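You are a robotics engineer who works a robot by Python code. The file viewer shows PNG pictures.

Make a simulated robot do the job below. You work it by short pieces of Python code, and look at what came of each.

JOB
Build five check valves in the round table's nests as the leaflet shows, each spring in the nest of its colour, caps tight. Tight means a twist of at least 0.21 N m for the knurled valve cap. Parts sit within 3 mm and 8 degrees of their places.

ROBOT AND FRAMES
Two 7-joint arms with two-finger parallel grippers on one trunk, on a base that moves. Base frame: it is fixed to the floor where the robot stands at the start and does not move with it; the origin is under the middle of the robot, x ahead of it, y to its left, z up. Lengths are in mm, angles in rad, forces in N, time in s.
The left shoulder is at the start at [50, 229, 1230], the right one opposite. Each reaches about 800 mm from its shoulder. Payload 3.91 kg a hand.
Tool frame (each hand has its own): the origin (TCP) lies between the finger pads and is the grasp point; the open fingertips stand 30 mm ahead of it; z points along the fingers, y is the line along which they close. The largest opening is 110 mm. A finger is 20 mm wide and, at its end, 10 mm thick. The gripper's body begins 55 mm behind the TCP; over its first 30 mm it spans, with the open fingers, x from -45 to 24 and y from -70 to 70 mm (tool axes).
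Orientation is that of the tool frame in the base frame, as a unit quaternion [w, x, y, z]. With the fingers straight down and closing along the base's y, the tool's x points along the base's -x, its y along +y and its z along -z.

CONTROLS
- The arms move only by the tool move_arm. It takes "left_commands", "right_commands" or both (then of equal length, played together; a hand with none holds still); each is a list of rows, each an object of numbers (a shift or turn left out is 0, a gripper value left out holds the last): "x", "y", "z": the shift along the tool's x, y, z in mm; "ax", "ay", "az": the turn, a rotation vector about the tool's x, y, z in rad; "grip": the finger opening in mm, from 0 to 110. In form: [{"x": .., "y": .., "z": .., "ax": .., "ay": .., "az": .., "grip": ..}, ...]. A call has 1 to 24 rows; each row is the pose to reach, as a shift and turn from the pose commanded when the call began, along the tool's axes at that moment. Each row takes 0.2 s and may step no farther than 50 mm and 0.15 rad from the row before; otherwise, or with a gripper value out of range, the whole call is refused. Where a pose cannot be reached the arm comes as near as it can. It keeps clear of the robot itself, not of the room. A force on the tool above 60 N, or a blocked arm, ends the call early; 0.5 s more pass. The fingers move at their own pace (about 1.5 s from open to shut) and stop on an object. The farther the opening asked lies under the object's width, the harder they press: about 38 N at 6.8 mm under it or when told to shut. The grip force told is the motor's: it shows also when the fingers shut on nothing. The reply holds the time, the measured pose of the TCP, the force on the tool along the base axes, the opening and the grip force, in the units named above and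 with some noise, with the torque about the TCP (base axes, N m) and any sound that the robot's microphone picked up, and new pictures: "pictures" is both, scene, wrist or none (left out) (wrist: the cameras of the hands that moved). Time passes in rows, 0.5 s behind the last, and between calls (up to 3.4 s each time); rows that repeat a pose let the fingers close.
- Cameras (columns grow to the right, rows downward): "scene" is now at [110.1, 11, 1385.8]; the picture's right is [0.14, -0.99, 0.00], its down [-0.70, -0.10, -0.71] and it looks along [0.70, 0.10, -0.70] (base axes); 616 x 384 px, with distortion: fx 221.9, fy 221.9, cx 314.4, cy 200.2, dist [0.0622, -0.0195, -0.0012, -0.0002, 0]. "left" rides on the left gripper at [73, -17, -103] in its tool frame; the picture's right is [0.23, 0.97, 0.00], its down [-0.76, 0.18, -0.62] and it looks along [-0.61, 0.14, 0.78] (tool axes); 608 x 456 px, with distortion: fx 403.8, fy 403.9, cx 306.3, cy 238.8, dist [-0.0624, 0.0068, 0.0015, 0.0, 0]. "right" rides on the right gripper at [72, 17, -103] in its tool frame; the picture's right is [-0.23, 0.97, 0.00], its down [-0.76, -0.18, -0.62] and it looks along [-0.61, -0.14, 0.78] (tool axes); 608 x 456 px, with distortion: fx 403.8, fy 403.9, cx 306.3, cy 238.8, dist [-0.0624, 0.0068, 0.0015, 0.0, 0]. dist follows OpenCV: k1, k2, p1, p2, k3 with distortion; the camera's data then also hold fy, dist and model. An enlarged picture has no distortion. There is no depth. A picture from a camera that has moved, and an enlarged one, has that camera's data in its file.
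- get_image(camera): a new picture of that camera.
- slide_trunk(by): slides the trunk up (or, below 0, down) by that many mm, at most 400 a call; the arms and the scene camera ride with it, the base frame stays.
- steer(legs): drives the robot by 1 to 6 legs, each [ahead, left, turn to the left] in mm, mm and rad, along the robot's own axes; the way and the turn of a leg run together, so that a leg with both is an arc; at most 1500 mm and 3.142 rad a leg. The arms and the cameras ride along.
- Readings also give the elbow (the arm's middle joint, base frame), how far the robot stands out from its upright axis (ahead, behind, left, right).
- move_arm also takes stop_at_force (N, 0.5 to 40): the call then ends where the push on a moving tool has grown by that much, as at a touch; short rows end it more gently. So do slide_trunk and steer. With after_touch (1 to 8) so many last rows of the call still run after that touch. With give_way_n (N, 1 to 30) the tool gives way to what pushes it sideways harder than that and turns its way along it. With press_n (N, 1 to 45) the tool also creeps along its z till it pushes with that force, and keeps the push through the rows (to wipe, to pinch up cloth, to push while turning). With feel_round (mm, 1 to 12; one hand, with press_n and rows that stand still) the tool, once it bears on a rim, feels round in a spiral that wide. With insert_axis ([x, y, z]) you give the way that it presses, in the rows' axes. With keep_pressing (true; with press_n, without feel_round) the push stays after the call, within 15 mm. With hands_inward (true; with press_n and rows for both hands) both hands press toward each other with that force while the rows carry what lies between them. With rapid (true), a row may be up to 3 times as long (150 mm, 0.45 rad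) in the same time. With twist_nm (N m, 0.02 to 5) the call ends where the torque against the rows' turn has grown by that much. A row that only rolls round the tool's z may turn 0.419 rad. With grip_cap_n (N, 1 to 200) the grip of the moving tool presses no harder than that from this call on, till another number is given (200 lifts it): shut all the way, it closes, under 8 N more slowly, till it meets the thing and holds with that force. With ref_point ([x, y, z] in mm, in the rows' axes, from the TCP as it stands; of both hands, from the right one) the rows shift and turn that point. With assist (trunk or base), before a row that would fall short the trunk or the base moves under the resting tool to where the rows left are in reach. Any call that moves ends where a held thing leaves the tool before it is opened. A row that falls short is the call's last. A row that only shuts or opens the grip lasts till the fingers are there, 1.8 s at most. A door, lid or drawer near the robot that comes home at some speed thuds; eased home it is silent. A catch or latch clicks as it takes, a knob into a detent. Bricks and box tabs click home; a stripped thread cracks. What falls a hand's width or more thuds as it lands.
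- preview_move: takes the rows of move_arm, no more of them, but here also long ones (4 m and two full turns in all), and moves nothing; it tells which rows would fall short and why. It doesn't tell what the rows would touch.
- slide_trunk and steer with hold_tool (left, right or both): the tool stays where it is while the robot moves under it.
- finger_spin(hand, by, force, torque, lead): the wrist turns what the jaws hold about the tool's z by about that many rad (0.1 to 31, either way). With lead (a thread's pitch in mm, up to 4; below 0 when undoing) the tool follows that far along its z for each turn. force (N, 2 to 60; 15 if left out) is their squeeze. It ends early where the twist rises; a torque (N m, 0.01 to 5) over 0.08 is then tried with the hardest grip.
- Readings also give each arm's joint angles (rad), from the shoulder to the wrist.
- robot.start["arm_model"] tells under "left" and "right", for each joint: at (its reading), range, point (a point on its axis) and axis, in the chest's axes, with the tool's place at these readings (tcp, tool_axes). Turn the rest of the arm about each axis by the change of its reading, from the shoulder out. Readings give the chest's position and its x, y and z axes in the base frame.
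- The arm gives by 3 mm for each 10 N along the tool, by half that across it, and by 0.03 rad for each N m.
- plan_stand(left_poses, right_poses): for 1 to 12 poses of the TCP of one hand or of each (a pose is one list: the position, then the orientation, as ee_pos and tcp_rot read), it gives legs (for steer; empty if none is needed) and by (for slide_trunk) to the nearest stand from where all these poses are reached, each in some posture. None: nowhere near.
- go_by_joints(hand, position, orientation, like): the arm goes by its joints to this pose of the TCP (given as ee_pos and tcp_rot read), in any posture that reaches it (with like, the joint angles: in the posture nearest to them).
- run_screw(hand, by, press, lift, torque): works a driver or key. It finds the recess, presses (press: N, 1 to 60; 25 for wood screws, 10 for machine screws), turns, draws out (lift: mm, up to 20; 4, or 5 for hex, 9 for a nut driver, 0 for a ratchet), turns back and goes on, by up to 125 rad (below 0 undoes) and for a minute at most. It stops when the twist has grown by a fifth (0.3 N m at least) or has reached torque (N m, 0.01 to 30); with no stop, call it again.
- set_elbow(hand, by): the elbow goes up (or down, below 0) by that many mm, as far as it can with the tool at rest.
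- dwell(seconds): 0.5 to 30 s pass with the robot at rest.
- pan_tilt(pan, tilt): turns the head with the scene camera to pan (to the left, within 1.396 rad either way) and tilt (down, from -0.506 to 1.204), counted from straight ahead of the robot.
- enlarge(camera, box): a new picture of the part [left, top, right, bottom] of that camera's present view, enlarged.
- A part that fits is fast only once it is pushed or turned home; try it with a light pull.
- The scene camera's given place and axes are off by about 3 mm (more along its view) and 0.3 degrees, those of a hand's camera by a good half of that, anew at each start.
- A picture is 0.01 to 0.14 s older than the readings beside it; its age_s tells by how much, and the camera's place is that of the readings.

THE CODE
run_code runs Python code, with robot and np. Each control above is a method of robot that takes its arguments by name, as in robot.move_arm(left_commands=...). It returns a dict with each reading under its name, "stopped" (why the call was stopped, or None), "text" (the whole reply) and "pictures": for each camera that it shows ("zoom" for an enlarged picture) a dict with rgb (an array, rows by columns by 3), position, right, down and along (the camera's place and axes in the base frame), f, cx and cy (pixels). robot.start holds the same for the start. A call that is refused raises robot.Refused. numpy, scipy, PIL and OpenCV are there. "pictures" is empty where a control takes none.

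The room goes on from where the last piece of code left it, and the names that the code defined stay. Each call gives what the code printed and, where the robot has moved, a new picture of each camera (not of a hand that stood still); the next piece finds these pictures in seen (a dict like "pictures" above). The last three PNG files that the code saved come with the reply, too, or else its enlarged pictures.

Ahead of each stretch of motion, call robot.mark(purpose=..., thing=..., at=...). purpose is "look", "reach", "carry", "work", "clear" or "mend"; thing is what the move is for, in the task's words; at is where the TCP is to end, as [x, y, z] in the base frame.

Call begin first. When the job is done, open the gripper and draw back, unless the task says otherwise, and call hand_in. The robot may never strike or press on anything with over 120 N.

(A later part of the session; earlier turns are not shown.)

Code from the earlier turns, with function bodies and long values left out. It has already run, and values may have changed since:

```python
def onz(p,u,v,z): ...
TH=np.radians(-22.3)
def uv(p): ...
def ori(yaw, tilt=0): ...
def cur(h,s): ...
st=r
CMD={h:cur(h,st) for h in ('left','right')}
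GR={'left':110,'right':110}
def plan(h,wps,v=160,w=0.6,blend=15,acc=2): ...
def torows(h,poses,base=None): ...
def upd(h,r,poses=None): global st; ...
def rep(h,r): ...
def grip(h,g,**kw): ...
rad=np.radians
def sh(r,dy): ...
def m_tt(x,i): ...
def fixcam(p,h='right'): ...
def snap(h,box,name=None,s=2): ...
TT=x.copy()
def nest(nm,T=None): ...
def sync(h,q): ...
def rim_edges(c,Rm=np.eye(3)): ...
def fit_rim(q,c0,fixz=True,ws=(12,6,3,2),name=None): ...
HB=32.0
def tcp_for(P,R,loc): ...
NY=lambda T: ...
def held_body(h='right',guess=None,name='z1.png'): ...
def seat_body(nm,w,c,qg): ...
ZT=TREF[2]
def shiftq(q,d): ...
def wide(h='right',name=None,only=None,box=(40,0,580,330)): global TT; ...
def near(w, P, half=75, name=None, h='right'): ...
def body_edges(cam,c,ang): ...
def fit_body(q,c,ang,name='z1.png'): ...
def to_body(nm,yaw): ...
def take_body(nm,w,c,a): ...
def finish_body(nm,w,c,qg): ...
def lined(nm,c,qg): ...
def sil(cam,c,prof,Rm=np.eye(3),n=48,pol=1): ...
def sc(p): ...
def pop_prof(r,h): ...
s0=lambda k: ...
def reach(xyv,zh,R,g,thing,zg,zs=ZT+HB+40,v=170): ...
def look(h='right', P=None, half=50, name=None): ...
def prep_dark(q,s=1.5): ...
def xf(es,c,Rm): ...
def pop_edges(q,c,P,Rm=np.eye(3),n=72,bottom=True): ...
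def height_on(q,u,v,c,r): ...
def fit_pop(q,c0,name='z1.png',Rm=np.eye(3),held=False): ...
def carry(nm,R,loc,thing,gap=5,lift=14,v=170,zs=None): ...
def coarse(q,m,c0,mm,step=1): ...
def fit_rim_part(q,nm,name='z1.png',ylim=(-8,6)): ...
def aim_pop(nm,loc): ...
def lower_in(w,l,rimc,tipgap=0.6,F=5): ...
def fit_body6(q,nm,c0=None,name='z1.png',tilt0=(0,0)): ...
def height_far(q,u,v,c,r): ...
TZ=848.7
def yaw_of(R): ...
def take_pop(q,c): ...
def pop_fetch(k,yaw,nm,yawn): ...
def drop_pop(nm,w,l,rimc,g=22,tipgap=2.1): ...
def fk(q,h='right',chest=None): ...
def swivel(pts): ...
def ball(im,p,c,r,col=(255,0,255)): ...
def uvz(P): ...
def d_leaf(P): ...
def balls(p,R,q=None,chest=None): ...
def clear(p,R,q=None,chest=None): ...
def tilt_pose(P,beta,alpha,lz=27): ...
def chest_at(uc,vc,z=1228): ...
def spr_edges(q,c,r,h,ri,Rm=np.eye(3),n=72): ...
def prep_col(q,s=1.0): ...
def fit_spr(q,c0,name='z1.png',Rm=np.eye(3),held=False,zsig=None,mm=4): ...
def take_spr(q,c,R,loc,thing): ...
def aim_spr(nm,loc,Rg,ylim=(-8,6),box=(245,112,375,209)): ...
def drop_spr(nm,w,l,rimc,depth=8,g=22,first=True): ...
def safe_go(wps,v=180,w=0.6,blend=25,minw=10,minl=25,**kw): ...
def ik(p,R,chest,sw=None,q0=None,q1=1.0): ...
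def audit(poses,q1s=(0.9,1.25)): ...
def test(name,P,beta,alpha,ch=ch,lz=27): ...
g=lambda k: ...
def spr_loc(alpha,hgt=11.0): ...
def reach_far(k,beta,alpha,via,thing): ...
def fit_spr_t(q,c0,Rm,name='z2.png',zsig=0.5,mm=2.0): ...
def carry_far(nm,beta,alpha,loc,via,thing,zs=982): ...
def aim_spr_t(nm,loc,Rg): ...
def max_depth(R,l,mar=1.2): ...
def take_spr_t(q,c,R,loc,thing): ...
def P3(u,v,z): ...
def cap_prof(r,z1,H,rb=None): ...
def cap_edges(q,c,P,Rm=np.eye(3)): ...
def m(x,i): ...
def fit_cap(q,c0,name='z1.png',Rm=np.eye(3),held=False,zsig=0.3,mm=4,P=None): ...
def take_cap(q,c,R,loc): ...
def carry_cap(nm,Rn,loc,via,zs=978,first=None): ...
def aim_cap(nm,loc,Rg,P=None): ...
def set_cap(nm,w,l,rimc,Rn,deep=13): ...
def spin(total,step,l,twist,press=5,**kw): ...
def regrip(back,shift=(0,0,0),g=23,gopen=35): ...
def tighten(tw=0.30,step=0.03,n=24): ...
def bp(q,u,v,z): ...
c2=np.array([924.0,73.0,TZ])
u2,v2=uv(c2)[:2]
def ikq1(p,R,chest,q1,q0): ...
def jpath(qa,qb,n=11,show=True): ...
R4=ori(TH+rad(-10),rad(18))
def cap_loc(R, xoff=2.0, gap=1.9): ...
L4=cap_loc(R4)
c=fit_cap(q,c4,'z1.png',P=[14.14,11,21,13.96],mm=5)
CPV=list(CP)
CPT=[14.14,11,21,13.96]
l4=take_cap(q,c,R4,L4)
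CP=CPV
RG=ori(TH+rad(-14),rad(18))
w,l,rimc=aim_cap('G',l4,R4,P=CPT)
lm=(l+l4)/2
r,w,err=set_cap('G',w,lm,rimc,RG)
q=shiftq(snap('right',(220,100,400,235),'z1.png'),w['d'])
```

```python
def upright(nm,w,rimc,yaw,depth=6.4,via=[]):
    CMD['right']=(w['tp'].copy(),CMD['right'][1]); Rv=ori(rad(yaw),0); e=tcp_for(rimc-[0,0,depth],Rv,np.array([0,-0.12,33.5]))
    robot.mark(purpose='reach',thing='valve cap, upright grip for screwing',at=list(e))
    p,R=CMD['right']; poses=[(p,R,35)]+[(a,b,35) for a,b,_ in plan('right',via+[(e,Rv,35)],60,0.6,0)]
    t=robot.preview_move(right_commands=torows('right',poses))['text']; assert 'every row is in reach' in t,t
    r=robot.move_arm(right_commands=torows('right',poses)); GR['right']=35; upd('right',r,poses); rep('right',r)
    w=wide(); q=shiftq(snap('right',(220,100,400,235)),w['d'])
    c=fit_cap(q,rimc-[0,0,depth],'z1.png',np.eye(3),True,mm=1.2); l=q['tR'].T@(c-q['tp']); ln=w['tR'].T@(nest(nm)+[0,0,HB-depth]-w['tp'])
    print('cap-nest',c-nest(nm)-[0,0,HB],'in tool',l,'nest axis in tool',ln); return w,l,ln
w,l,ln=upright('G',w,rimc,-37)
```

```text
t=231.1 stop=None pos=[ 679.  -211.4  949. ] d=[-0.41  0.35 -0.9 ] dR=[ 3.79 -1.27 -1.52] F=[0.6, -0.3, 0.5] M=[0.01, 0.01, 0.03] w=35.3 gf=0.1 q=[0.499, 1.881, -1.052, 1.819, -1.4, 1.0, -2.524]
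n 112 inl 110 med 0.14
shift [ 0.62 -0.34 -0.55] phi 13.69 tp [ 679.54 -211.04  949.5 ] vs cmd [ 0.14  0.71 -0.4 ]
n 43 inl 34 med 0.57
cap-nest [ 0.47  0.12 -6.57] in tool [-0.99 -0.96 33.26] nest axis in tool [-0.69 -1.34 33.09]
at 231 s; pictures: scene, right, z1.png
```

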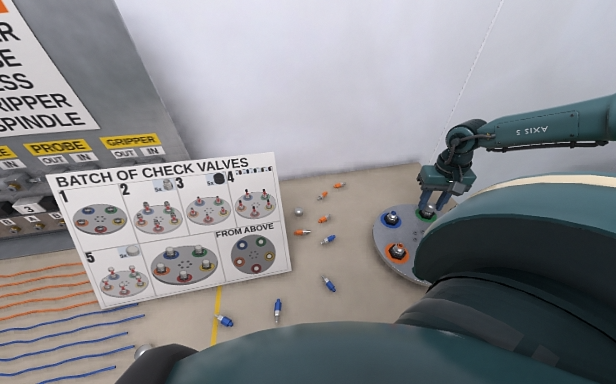

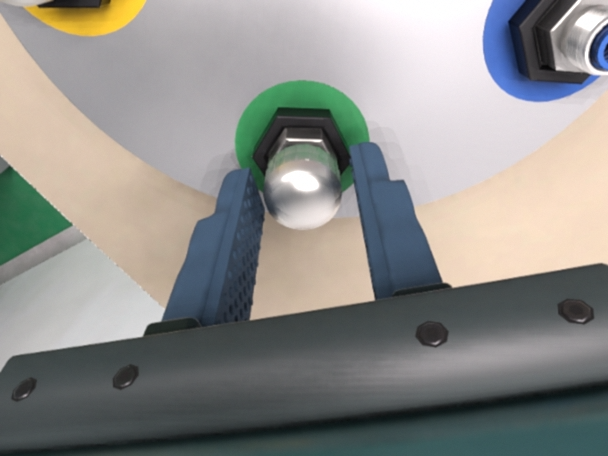

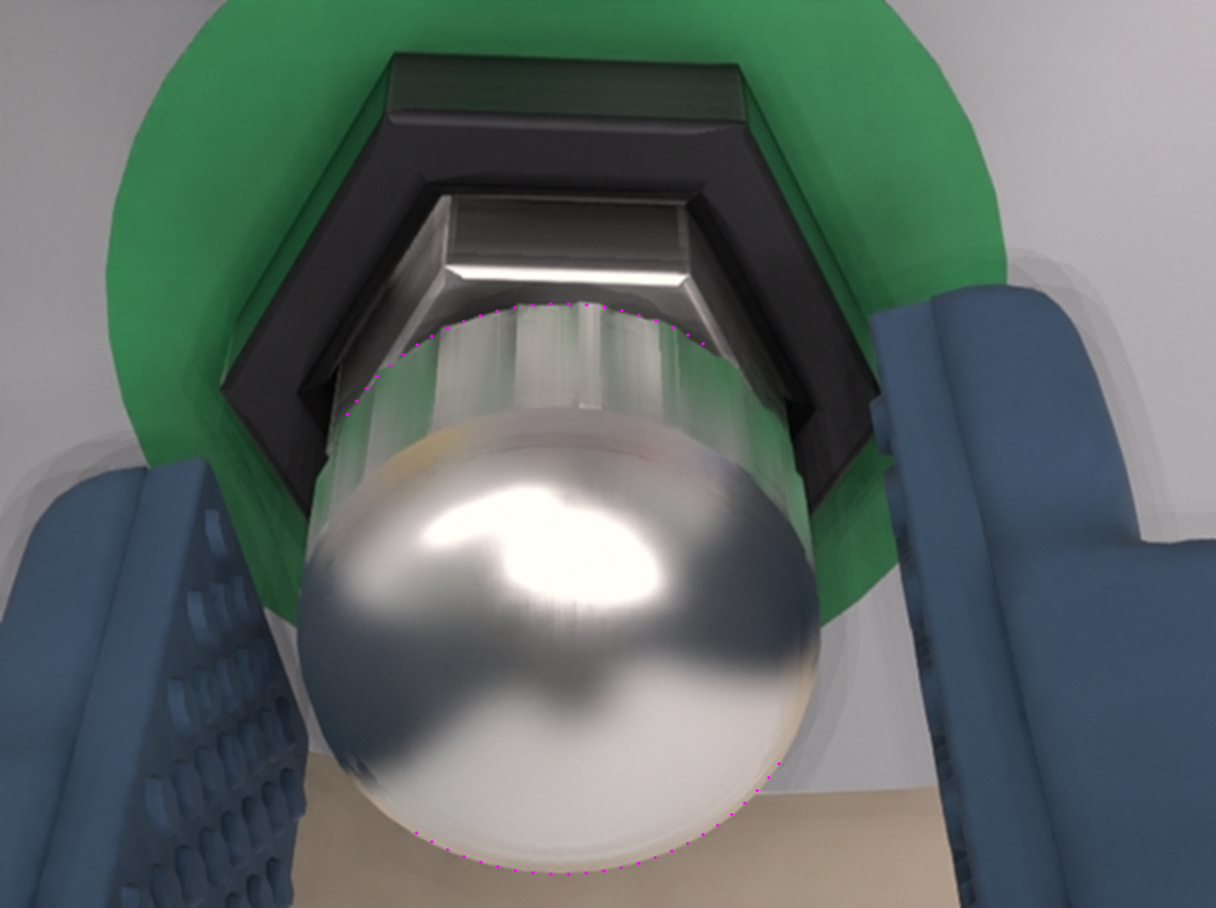

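```python
def close_on(sh,g=23):
    s=dict(x=float(sh[0]),y=float(sh[1]),z=float(sh[2]))
    rows=[{**s,'grip':31},{**s,'grip':g}] if np.linalg.norm(sh)>0.45 else [{'grip':g}]
    r=robot.move_arm(right_commands=rows); GR['right']=g; upd('right',r); rep('right',r); assert 25.5<r['right_grip_width']<29; return r
def depth(nm,d0,name='z1.png'):
    w=wide(); q=shiftq(snap('right',(220,100,400,235)),w['d']); n=nest(nm)
    ln=w['tR'].T@(n+[0,0,HB-d0]-w['tp'])
    c=fit_cap(q,n+[0,0,HB-d0],name,np.eye(3),True,mm=1.2,zsig=2); 
    ray_=c-q['position']; k=((n-c)[:2]@ray_[:2])/(ray_[:2]@ray_[:2]); c2_=c+k*ray_
    print('depth',round(ZT+HB-c[2],2),'on axis',round(ZT+HB-c2_[2],2),'off',(c-n)[:2],'axis in tool',ln,'yaw',np.degrees(yaw_of(w['tR'])).round(1)); return w,ln
robot.mark(purpose='work',thing='screw the cap onto the green valve',at=list(nest('G')+[0,0,54]))
r=close_on([-0.8,-1.0,0])
r=spin(5.3,0.225,[0,0,0],0.12)
w,ln=depth('G',7.7)
```

```text
t=232.0 stop=None pos=[ 678.4 -213.   949.9] d=[0. 0. 0.] dR=[0. 0. 0.] F=[-0.4, 0.3, 0.9] M=[-0.01, -0.02, 0.0] w=27.2 gf=22.5 q=[0.499, 1.878, -1.049, 1.812, -1.396, 1.005, -2.529]
t=237.3 stop=None pos=[ 678.4 -213.   947.3] d=[0. 0. 0.] dR=[0. 0. 0.] F=[-0.2, 0.9, 4.2] M=[0.08, 0.07, 0.03] w=27.4 gf=21.6 q=[0.031, 2.011, -0.791, 1.813, -1.185, 0.784, 2.697]
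rolled 5.23
n 124 inl 119 med 0.17
shift [ 0.31  0.4  -0.55] phi 13.56 tp [ 679.43 -212.18  948.26] vs cmd [1.03 0.82 0.96]
n 29 inl 22 med 0.47
depth 7.59 on axis 8.68 off [-0.67  0.47] axis in tool [ 0.58 -0.21 33.16] yaw 19.1
at 237 s; pictures: scene, right, z1.png
```

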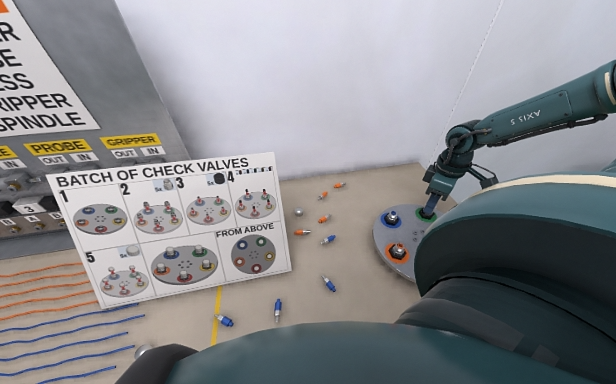

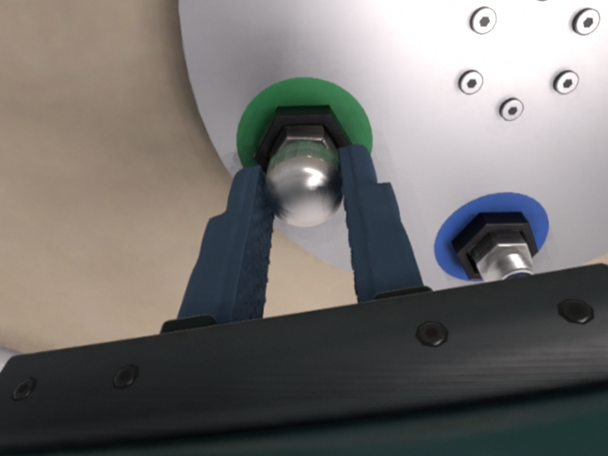

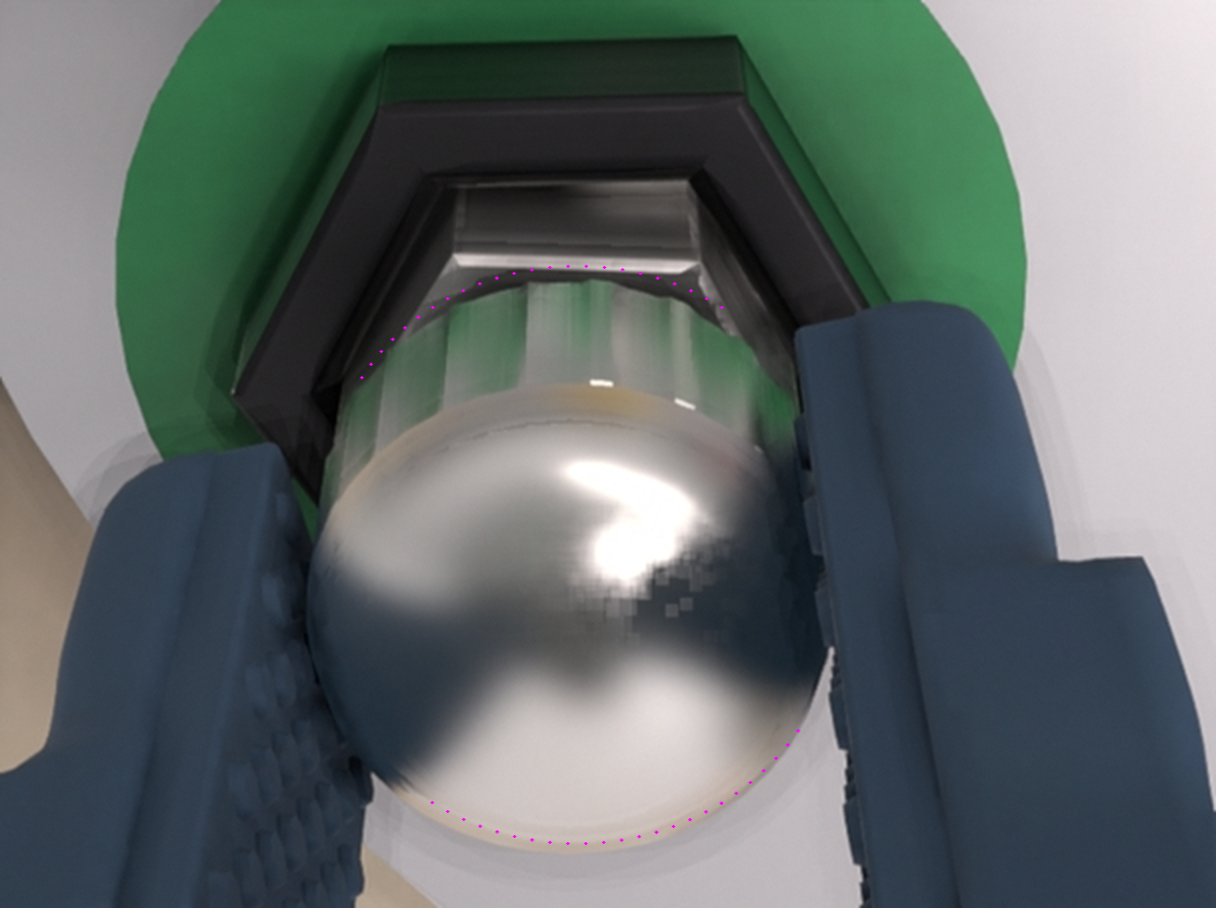

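```python
def stroke(nm,back,total,step,d0,zsh=-1.0):
    r=regrip(back,(0,0,zsh)); w=wide(); ln=w['tR'].T@(nest(nm)+[0,0,HB-d0]-w['tp']); print('axis in tool',ln)
    assert np.hypot(*ln[:2])<2 and 30<ln[2]<35 and abs(np.degrees(TT[3])-13.6)<1.5
    r=close_on([0.7*ln[0],0.7*(ln[1]+0.12),0] if np.hypot(*ln[:2])>0.9 else [0,0,0])
    return spin(total,step,[0,0,0],0.10)
r=stroke('G',5.25,5.25,0.30,7.7)
if not r['stopped']: r=stroke('G',5.25,5.25,0.30,8.95)
w,ln=depth('G',10.2)
```

```text
t=241.0 stop=None pos=[ 678.5 -213.2  946.9] d=[0. 0. 0.] dR=[0. 0. 0.] F=[0.1, 0.9, 0.0] M=[-0.01, -0.02, -0.02] w=35.3 gf=0.1 q=[0.421, 1.89, -1.004, 1.81, -1.375, 0.97, -2.489]
n 115 inl 114 med 0.2
shift [ 1.39  0.97 -0.57] phi 13.66 tp [ 679.75 -212.99  947.7 ] vs cmd [1.25 0.21 0.8 ]
axis in tool [ 0.77 -0.   32.6 ]
t=241.7 stop=None pos=[ 678.6 -213.1  946.9] d=[0. 0. 0.] dR=[0. 0. 0.] F=[-0.5, -0.8, 0.1] M=[0.03, 0.0, 0.0] w=27.5 gf=22.5 q=[0.421, 1.89, -1.002, 1.812, -1.375, 0.97, -2.48]
t=245.8 stop=None pos=[ 679.  -211.7  947.9] d=[0. 0. 0.] dR=[0. 0. 0.] F=[-1.4, 2.3, 4.5] M=[0.08, -0.01, 0.03] w=27.4 gf=22.4 q=[-0.133, 2.077, -0.726, 1.808, -1.068, 0.696, 2.641]
rolled 5.12
t=249.7 stop=None pos=[ 678.6 -212.9  946.4] d=[0. 0. 0.] dR=[0. 0. 0.] F=[0.1, -0.5, 0.2] M=[0.03, -0.06, 0.0] w=34.9 gf=0.0 q=[0.375, 1.899, -0.979, 1.812, -1.365, 0.942, -2.487]
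n 113 inl 109 med 0.16
shift [ 1.22  0.58 -0.97] phi 13.59 tp [ 679.54 -212.98  945.42] vs cmd [ 0.94 -0.08 -0.98]
axis in tool [ 0.68  0.04 31.56]
t=250.4 stop=None pos=[ 678.7 -212.7  946.4] d=[0. 0. 0.] dR=[0. 0. 0.] F=[0.1, 0.3, 0.2] M=[0.02, -0.01, 0.01] w=27.0 gf=22.1 q=[0.374, 1.897, -0.979, 1.812, -1.365, 0.942, -2.487]
t=254.5 stop=None pos=[ 679.3 -212.9  946.4] d=[0. 0. 0.] dR=[0. 0. 0.] F=[-0.5, 1.6, 7.7] M=[0.04, 0.07, 0.02] w=27.0 gf=22.0 q=[-0.223, 2.119, -0.707, 1.801, -0.962, 0.637, 2.567]
rolled 5.05
n 116 inl 111 med 0.14
shift [-0.26  1.21 -0.56] phi 13.48 tp [ 679.6  -212.59  943.97] vs cmd [ 0.3   0.31 -2.43]
n 35 inl 28 med 0.34
depth 9.21 on axis 10.13 off [-0.53 -0.03] axis in tool [ 0.64 -0.02 31.37] yaw 19.2
at 254 s; pictures: scene, right, z1.png
```

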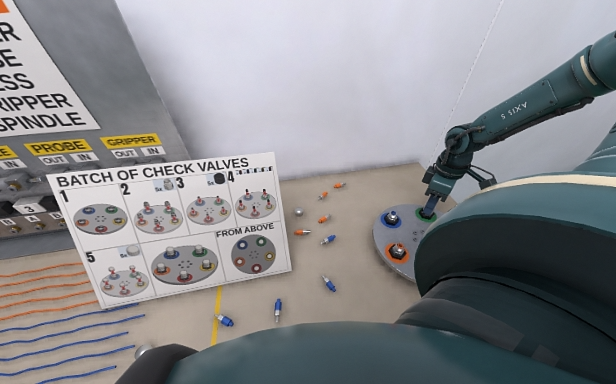

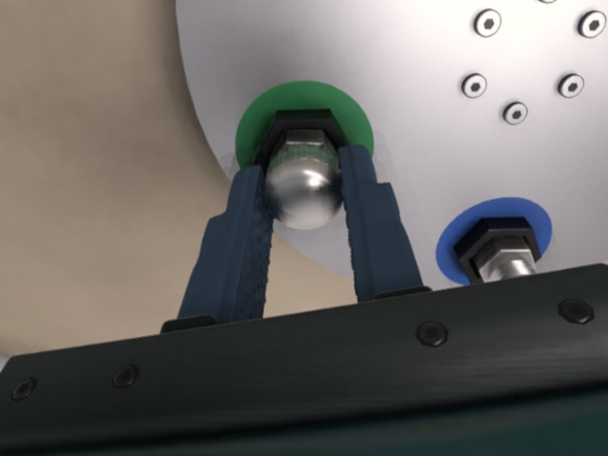

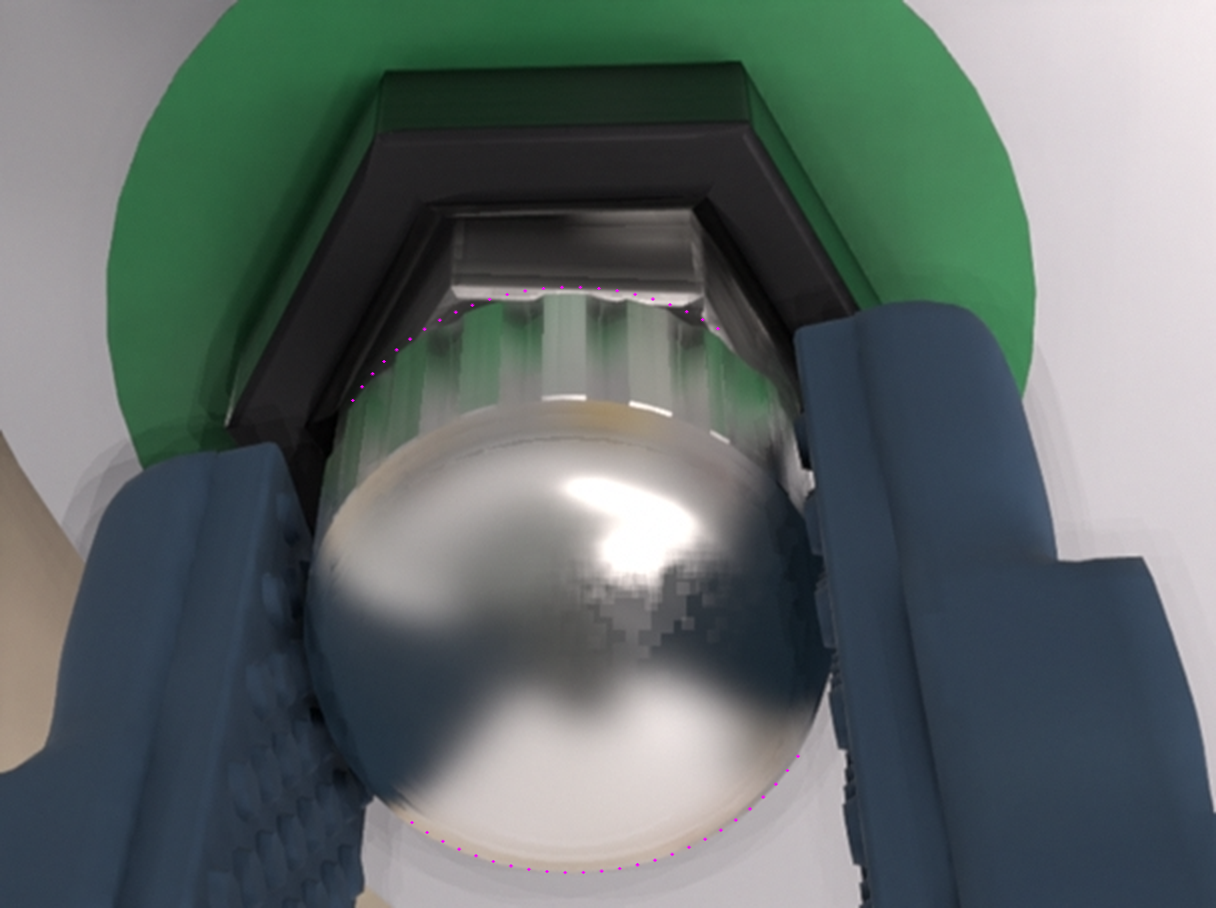

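```python
r=stroke('G',4.7,4.7,0.2,10.2,zsh=-2.2)
if r['stopped']: r=tighten()
w,ln=depth('G',11.0)
```

```text
t=258.9 stop=None pos=[ 679.1 -213.4  945.9] d=[0. 0. 0.] dR=[0. 0. 0.] F=[-0.6, -0.4, 0.9] M=[0.03, -0.01, -0.01] w=35.2 gf=0.1 q=[0.318, 1.904, -0.942, 1.81, -1.354, 0.927, -1.937]
n 93 inl 88 med 0.13
shift [ 0.49 -0.42 -0.01] phi 13.69 tp [ 680.02 -212.84  943.53] vs cmd [ 0.92  0.56 -2.37]
axis in tool [ 0.68 -0.48 30.93]
t=259.7 stop=None pos=[ 678.9 -213.4  945.9] d=[0. 0. 0.] dR=[0. 0. 0.] F=[-0.5, -0.3, -0.1] M=[0.02, 0.0, -0.01] w=27.2 gf=22.7 q=[0.318, 1.904, -0.942, 1.81, -1.354, 0.925, -1.932]
t=263.9 stop=stopped in row 19 (right hand): the torque grew by the amount asked; the commanded pose is now the measured one pos=[ 678.3 -213.1  941.7] d=[0. 0. 0.] dR=[0. 0. 0.] F=[-0.2, -1.5, 0.9] M=[-0.02, -0.04, -0.08] w=27.0 gf=21.7 q=[-0.005, 2.007, -0.775, 1.813, -1.197, 0.766, 1.276]
rolled 3.21
t=269.4 stop=stopped in row 16 (right hand): the torque grew by the amount asked; the commanded pose is now the measured one pos=[ 679.6 -211.2  941.9] d=[0. 0. 0.] dR=[0. 0. 0.] F=[0.3, 0.6, -0.7] M=[-0.02, 0.0, 0.02] w=26.7 gf=19.5 q=[-0.075, 2.037, -0.745, 1.813, -1.145, 0.73, 1.682]
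turned 0.43 M0 -0.08 []
n 123 inl 116 med 0.19
shift [ 0.23 -0.64 -0.1 ] phi 13.58 tp [ 679.22 -212.15  942.4 ] vs cmd [-0.38 -0.95  0.5 ]
n 42 inl 32 med 0.45
depth 11.05 on axis 10.09 off [0.11 0.56] axis in tool [ 0.3  -0.11 30.6 ] yaw 76.7
at 269 s; pictures: scene, right, z1.png
```

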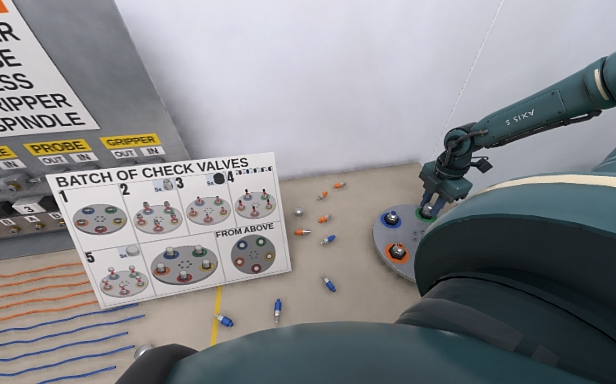

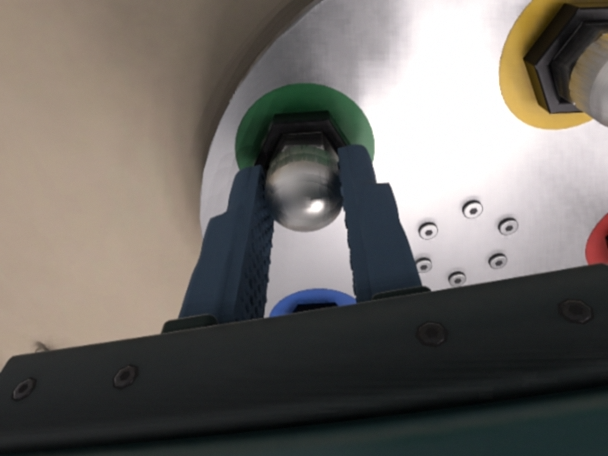

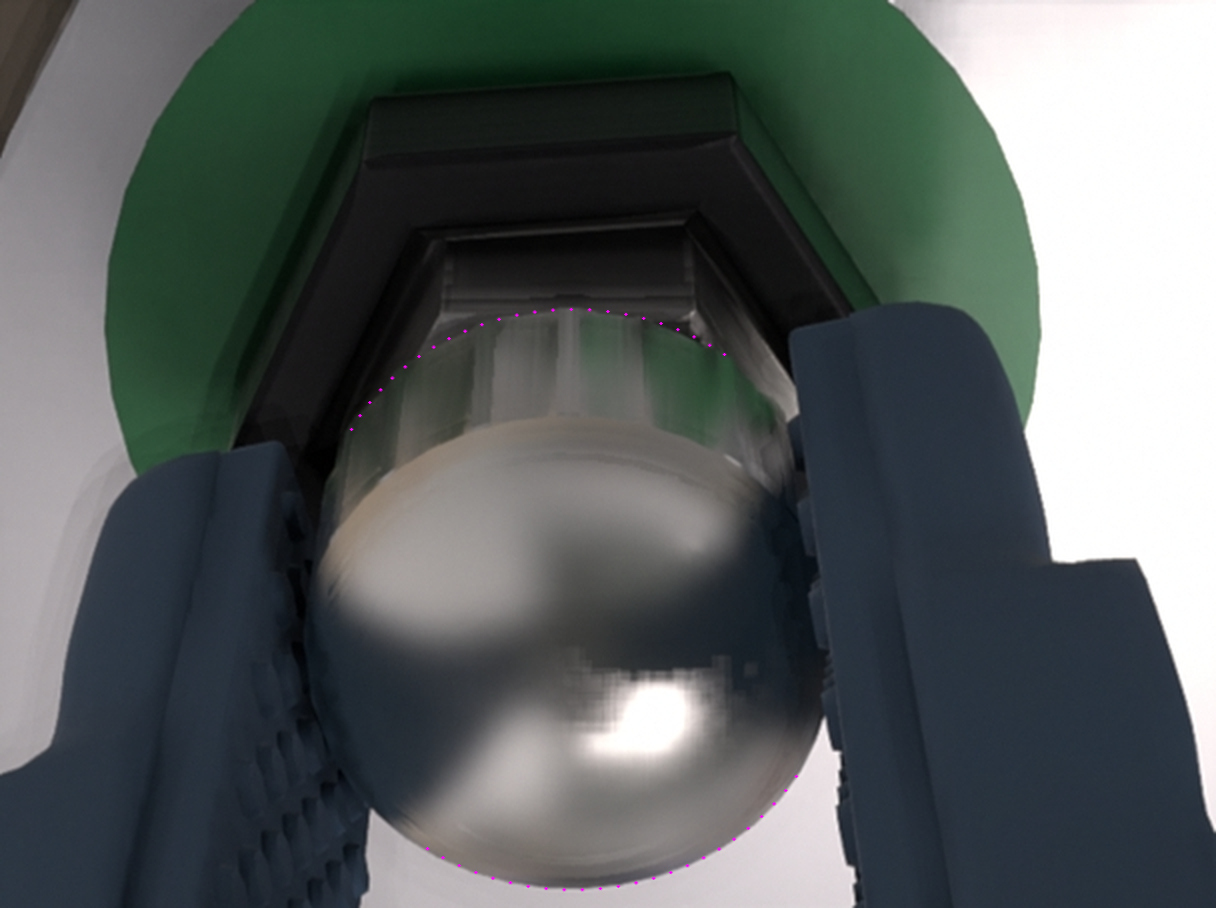

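```python
qa=snap('right',(220,100,400,235),'z2.png')
r=tighten(0.29)
w,ln=depth('G',11.0)
```

```text
t=270.4 stop=stopped in row 3 (right hand): the torque grew by the amount asked; the commanded pose is now the measured one pos=[ 679.6 -211.2  941.9] d=[0. 0. 0.] dR=[0. 0. 0.] F=[0.5, 0.2, 0.5] M=[0.02, -0.02, 0.0] w=26.8 gf=19.7 q=[-0.079, 2.04, -0.745, 1.813, -1.14, 0.726, 1.707]
turned 0.027 M0 0.02 []
n 116 inl 111 med 0.18
shift [-0.84  0.56 -0.41] phi 13.61 tp [ 679.22 -212.09  942.42] vs cmd [-0.38 -0.89  0.52]
n 39 inl 31 med 0.57
depth 11.04 on axis 10.13 off [0.12 0.54] axis in tool [ 0.32 -0.1  30.62] yaw 75.2
at 270 s; pictures: scene, z2.png, z1.png
```

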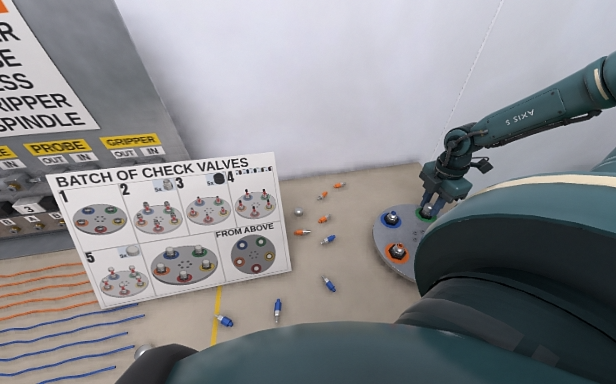

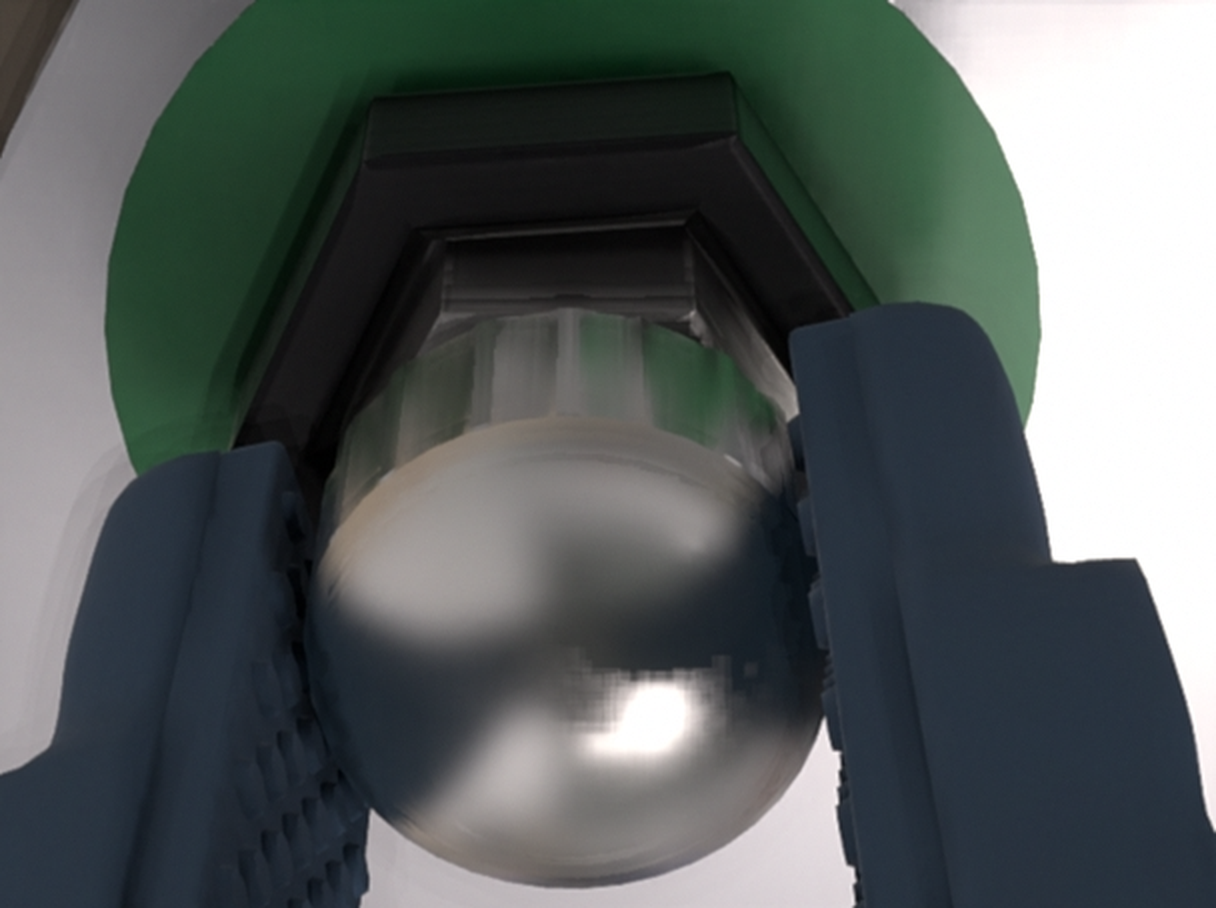

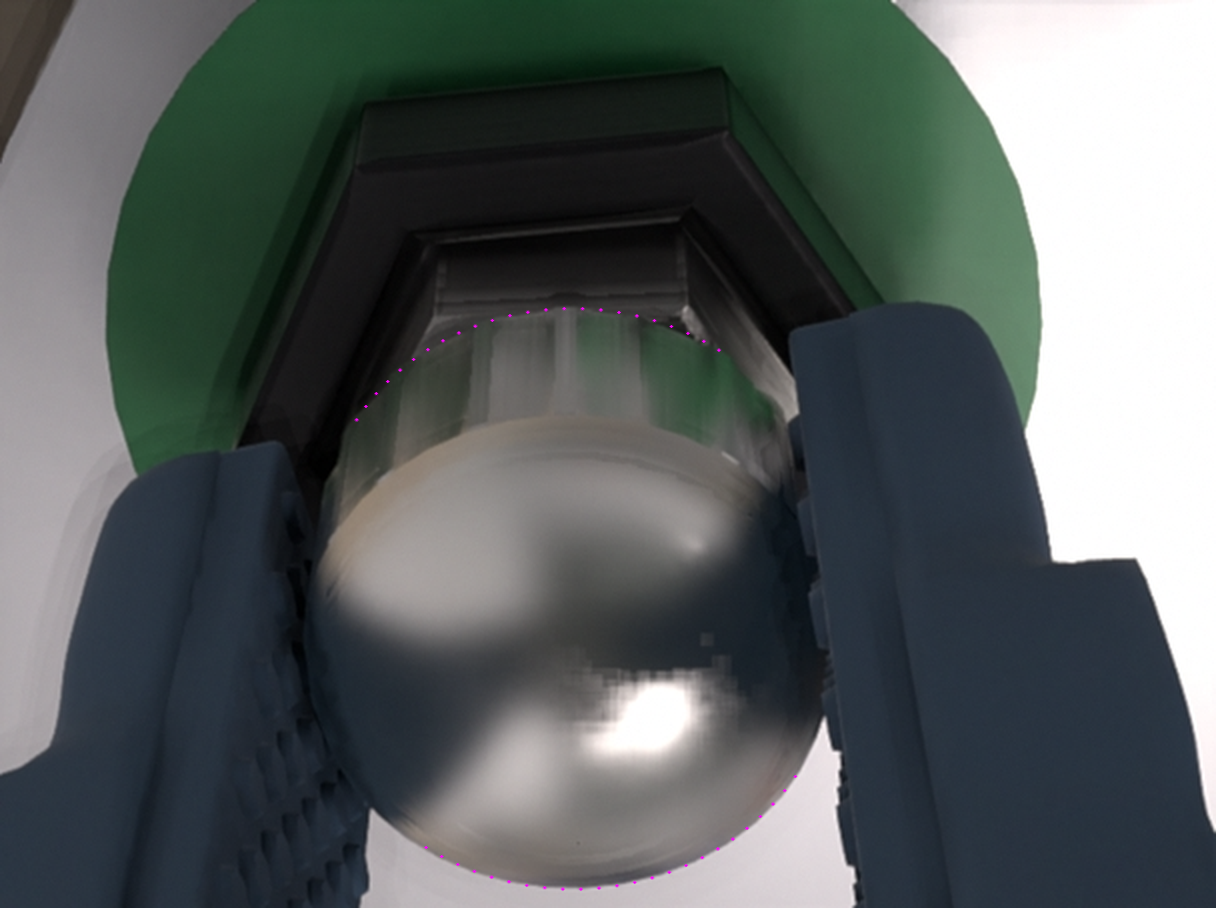

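```python
ch=np.array(st['chest position']); qn=np.array(st['right_joint angles']); p,R=cur('right',st)
up=p+[0,0,42]; qu,e=ikq1(up,R,ch,qn[0],qn); print(qu,e)
hov=np.r_[c2[:2],TZ+64]
for b_,q1 in ((-190,1.0),(-170,1.0),(-190,0.7),(-190,1.3)):
    R2=ori(TH+rad(b_),0); qe,e=ik(hov,R2,ch,q0=np.array([1,0.8,-1.05,1.44,-1.96,1.6,1.08]),q1=q1); print(b_,qe,e); o=jpath(qu,qe,n=11,show=(b_==-190 and q1==1.0)); print(o[:,3].min(),o[:,4].min(),np.linalg.norm(np.diff(o[:,:3],axis=0),axis=1).sum())
```

```text
[-0.08  2.18 -0.75  1.85 -0.97  0.73  1.6 ] 7.812791988323775e-13
-190 [ 1.    0.73 -1.07  1.42 -2.    1.6   1.15] 2.3687938083959164e-13
[[ 680. -211.  984.  223.  348.    0.  481. -146. 1390.]
 [ 679. -206.  960.  222.  345.    3.  464. -168. 1352.]
 [ 686. -194.  934.  218.  332.    7.  456. -183. 1310.]
 [ 700. -177.  909.  210.  310.    9.  457. -192. 1266.]
 [ 720. -153.  887.  199.  280.   11.  468. -195. 1224.]
 [ 747. -124.  870.  176.  245.   12.  488. -191. 1184.]
 [ 779.  -91.  860.  149.  206.   12.  515. -180. 1151.]
 [ 815.  -54.  858.  122.  165.   11.  549. -163. 1125.]
 [ 852.  -14.  867.   98.  121.    9.  586. -139. 1107.]
 [ 889.   29.  885.   79.   77.    5.  625. -111. 1100.]
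 [ 924.   73.  913.   67.   20.   nan  664.  -77. 1102.]]
67.26927839077979 20.17391792723504 445.02139856203917
-170 [ 1.    0.73 -1.07  1.42 -2.    1.6   0.8 ] 3.985709551694509e-13
64.49090752032464 20.17391813740832 445.0206317945695
-190 [ 0.7   0.47 -0.46  1.42 -2.46  1.9   0.92] 3.49290310879421e-13
67.2692783907795 20.17391792723498 430.724393754
-190 [ 1.3   0.79 -1.55  1.42 -1.74  1.38  1.22] 2.368511456949009e-13
67.2692783907795 20.173917927234925 465.2010259609092
at 270 s; pictures: none, as the robot has not moved
```

```python
robot.mark(purpose='clear',thing='capped green valve',at=list(p+[0,0,45]))
r=grip('right',46)
r=robot.set_elbow(hand='right',by=float(1255-st['right_elbow'][2])); upd('right',r); rep('right',r); print(r['right_elbow'])
w=wide(); sync('right',w); p,R=CMD['right']
R2=ori(TH+rad(-190),0)
wps=[(p+[0,0,46],None,46,90),(np.r_[P3(u2-25,v2-130,0)[:2],990],ori(TH+rad(-200),0),36),(P3(u2+5,v2-25,TZ+80),R2),(hov,None,None,70)]
poses=plan('right',wps,190,0.6,30); print(audit(poses))
print(robot.preview_move(right_commands=torows('right',poses+[(np.r_[c2[:2],TZ+33],R2,36)]))['text'], len(poses))
```

```text
t=270.9 stop=None pos=[ 679.6 -211.2  941.9] d=[0. 0. 0.] dR=[0. 0. 0.] F=[-1.2, 1.1, 0.8] M=[0.02, -0.01, 0.02] w=45.9 gf=0.1 q=[-0.079, 2.04, -0.745, 1.813, -1.14, 0.726, 1.707]
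t=272.8 stop=None pos=[ 680.  -211.3  942.1] d=[0. 0. 0.] dR=[0. 0. 0.] F=[1.1, -0.3, 0.2] M=[0.01, -0.01, -0.01] w=45.9 gf=0.1 q=[0.944, 1.82, -1.388, 1.812, -1.527, 1.122, 1.827]
[409.8, -194.1, 1262.3]
n 127 inl 126 med 0.18
shift [-0.68  0.49 -0.58] phi 13.6 tp [ 679.71 -212.24  942.61] vs cmd [-0.29 -0.94  0.51]
audit n=19 wall=64 leaf=20@18 ikerr=0.0 J4 1.42..1.87 J5 -2.11 J6 1.13..1.72 J7 1.08..1.83 end [ 0.9   0.68 -0.9   1.42 -2.11  1.68  1.1 ] -28
audit n=19 wall=64 leaf=20@18 ikerr=0.0 J4 1.42..1.87 J5 -1.78 J6 1.22..1.54 J7 1.17..1.83 end [ 1.25  0.78 -1.47  1.42 -1.78  1.41  1.21] -3
[63.93 20.17]
every row is in reach 19
at 273 s; pictures: scene, right, 579_zoom.png
```

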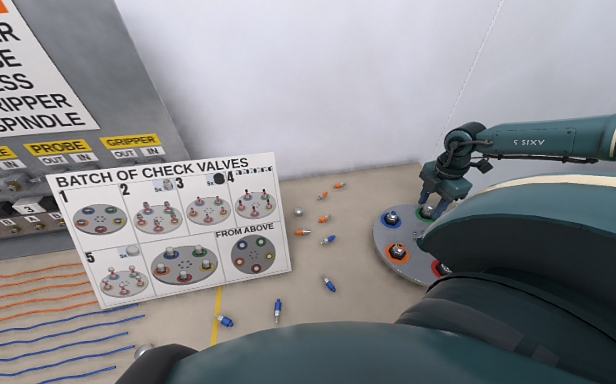

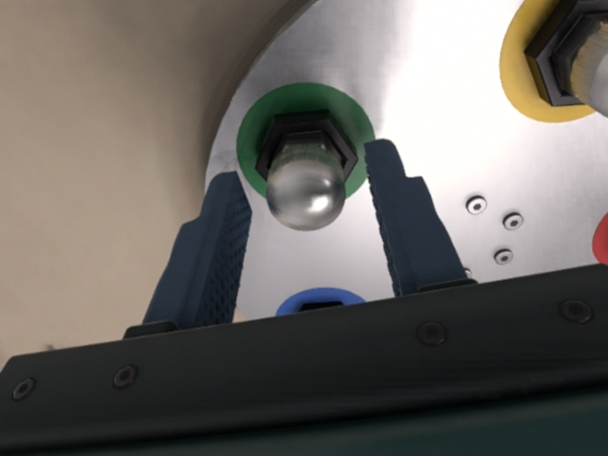

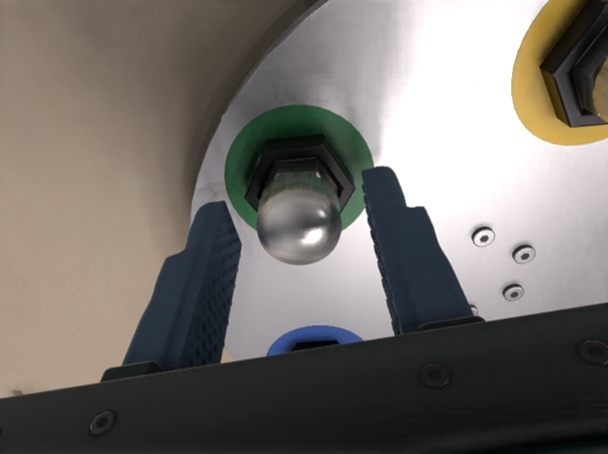

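```python
robot.mark(purpose='reach',thing='valve cap',at=[924,73,TZ+33.7])
r=safe_go(wps,v=190,blend=30,minl=18)
print(clear(*cur('right',r),np.array(r['right_joint angles']),np.array(r['chest position'])), r['right_elbow'])
q=look(P=c2+[0,0,10],half=60); c=fit_cap(q,c2,'z1.png',mm=5); print(c,uv(c),q['tR'].T@(c-q['tp']))
snap('scene',(230,100,390,220),'z2.png');
```

```text
audit n=19 wall=64 leaf=20@18 ikerr=0.0 J4 1.42..1.87 J5 -2.11 J6 1.13..1.72 J7 1.08..1.83 end [ 0.9   0.68 -0.9   1.42 -2.11  1.68  1.1 ] -28
audit n=19 wall=64 leaf=20@18 ikerr=0.0 J4 1.42..1.87 J5 -1.78 J6 1.22..1.54 J7 1.17..1.83 end [ 1.25  0.78 -1.47  1.42 -1.78  1.41  1.21] -3
t=277.0 stop=None pos=[922.   74.6 911.1] d=[-2.   1.6 -1.6] dR=[-1.36  2.48  0.55] F=[-0.1, 0.3, -0.1] M=[-0.01, -0.02, 0.01] w=35.7 gf=0.0 q=[1.134, 0.768, -1.293, 1.429, -1.869, 1.497, 1.196]
(np.float64(69.5165389027548), np.float64(18.28794457643012)) [670.4, -89.1, 1128.4]
n 74 inl 63 med 0.42
[926.31  73.31 849.1 ] [355.33 523.28] [ 3.6  -0.92 63.26]
at 277 s; pictures: scene, right, z1.png, z2.png
```

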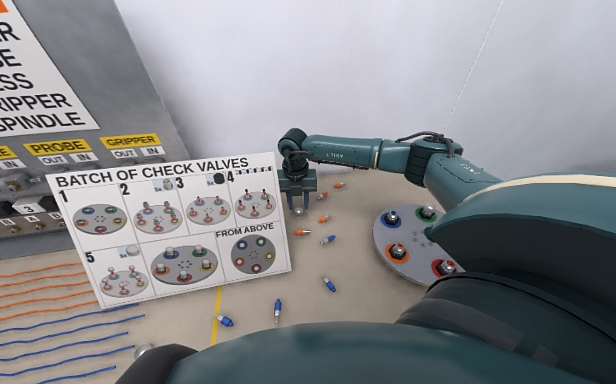

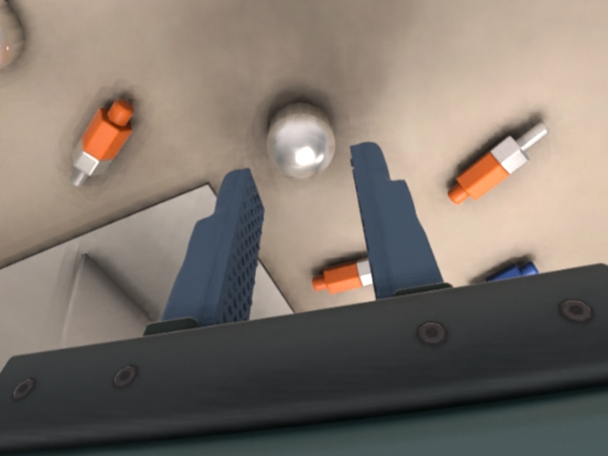

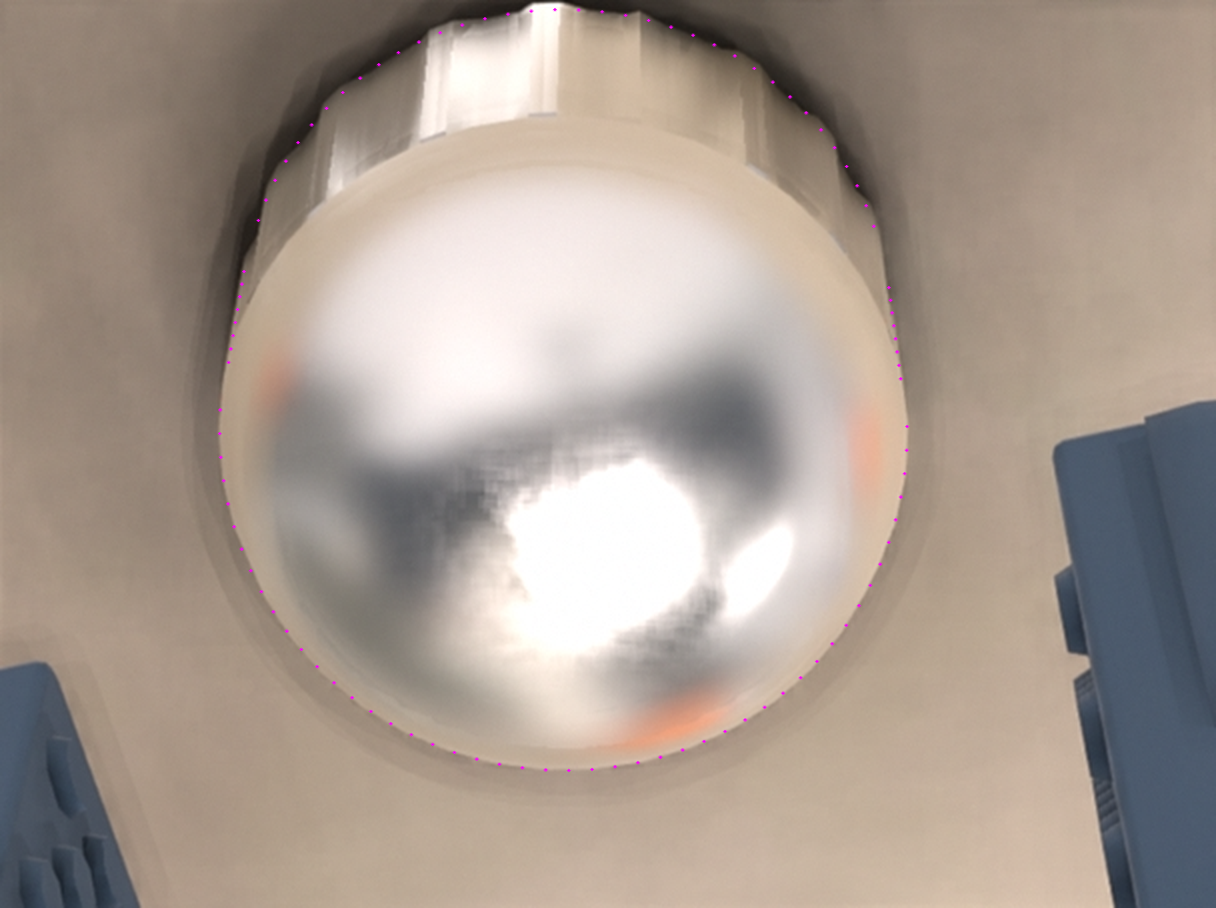

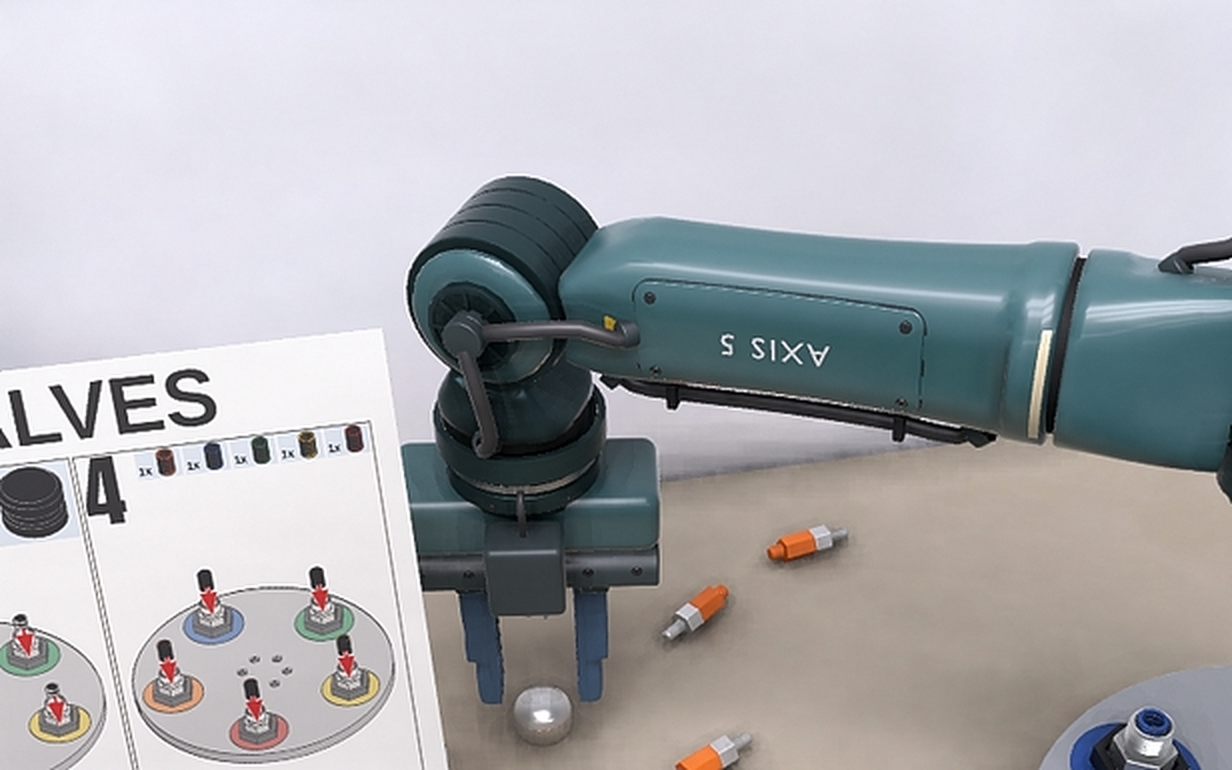

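```python
full=fixcam(dict(robot.get_image(camera='right')['pictures']['right']),'right')
print('strut foot',uv(onz(full,85,255,TZ+3)),'plate corner',uv(onz(full,210,185,TZ+3)),'c1 edge',uv(onz(full,22,40,TZ+10)), 'plug',uv(onz(full,102,140,TZ+6)))
assert uv(onz(full,85,255,TZ+3))[1]>610
l2=take_cap(q,c,R2,np.array([0,-0.12,33.5]))
```

```text
strut foot [337.84 659.98] plate corner [348.3  573.89] c1 edge [432.93 601.83] plug [387.89 603.55]
t=278.9 stop=None pos=[925.3  73.8 882. ] d=[-0.95  0.59 -0.6 ] dR=[-4.4  -0.81  8.79] F=[0.3, 0.6, -0.3] M=[0.03, 0.0, 0.0] w=35.7 gf=0.0 q=[1.094, 0.742, -1.311, 1.374, -1.901, 1.435, 1.166]
t=279.7 stop=None pos=[925.3  73.9 882. ] d=[-0.95  0.69 -0.6 ] dR=[-4.95 -2.73  8.79] F=[-0.2, -0.4, 0.3] M=[0.0, 0.02, 0.0] w=26.9 gf=18.8 q=[1.094, 0.742, -1.311, 1.374, -1.901, 1.435, 1.166]
n 27 inl 24 med 0.47
in tool [-0.31 -0.13 33.37]
at 280 s; pictures: scene, right, z3.png
```

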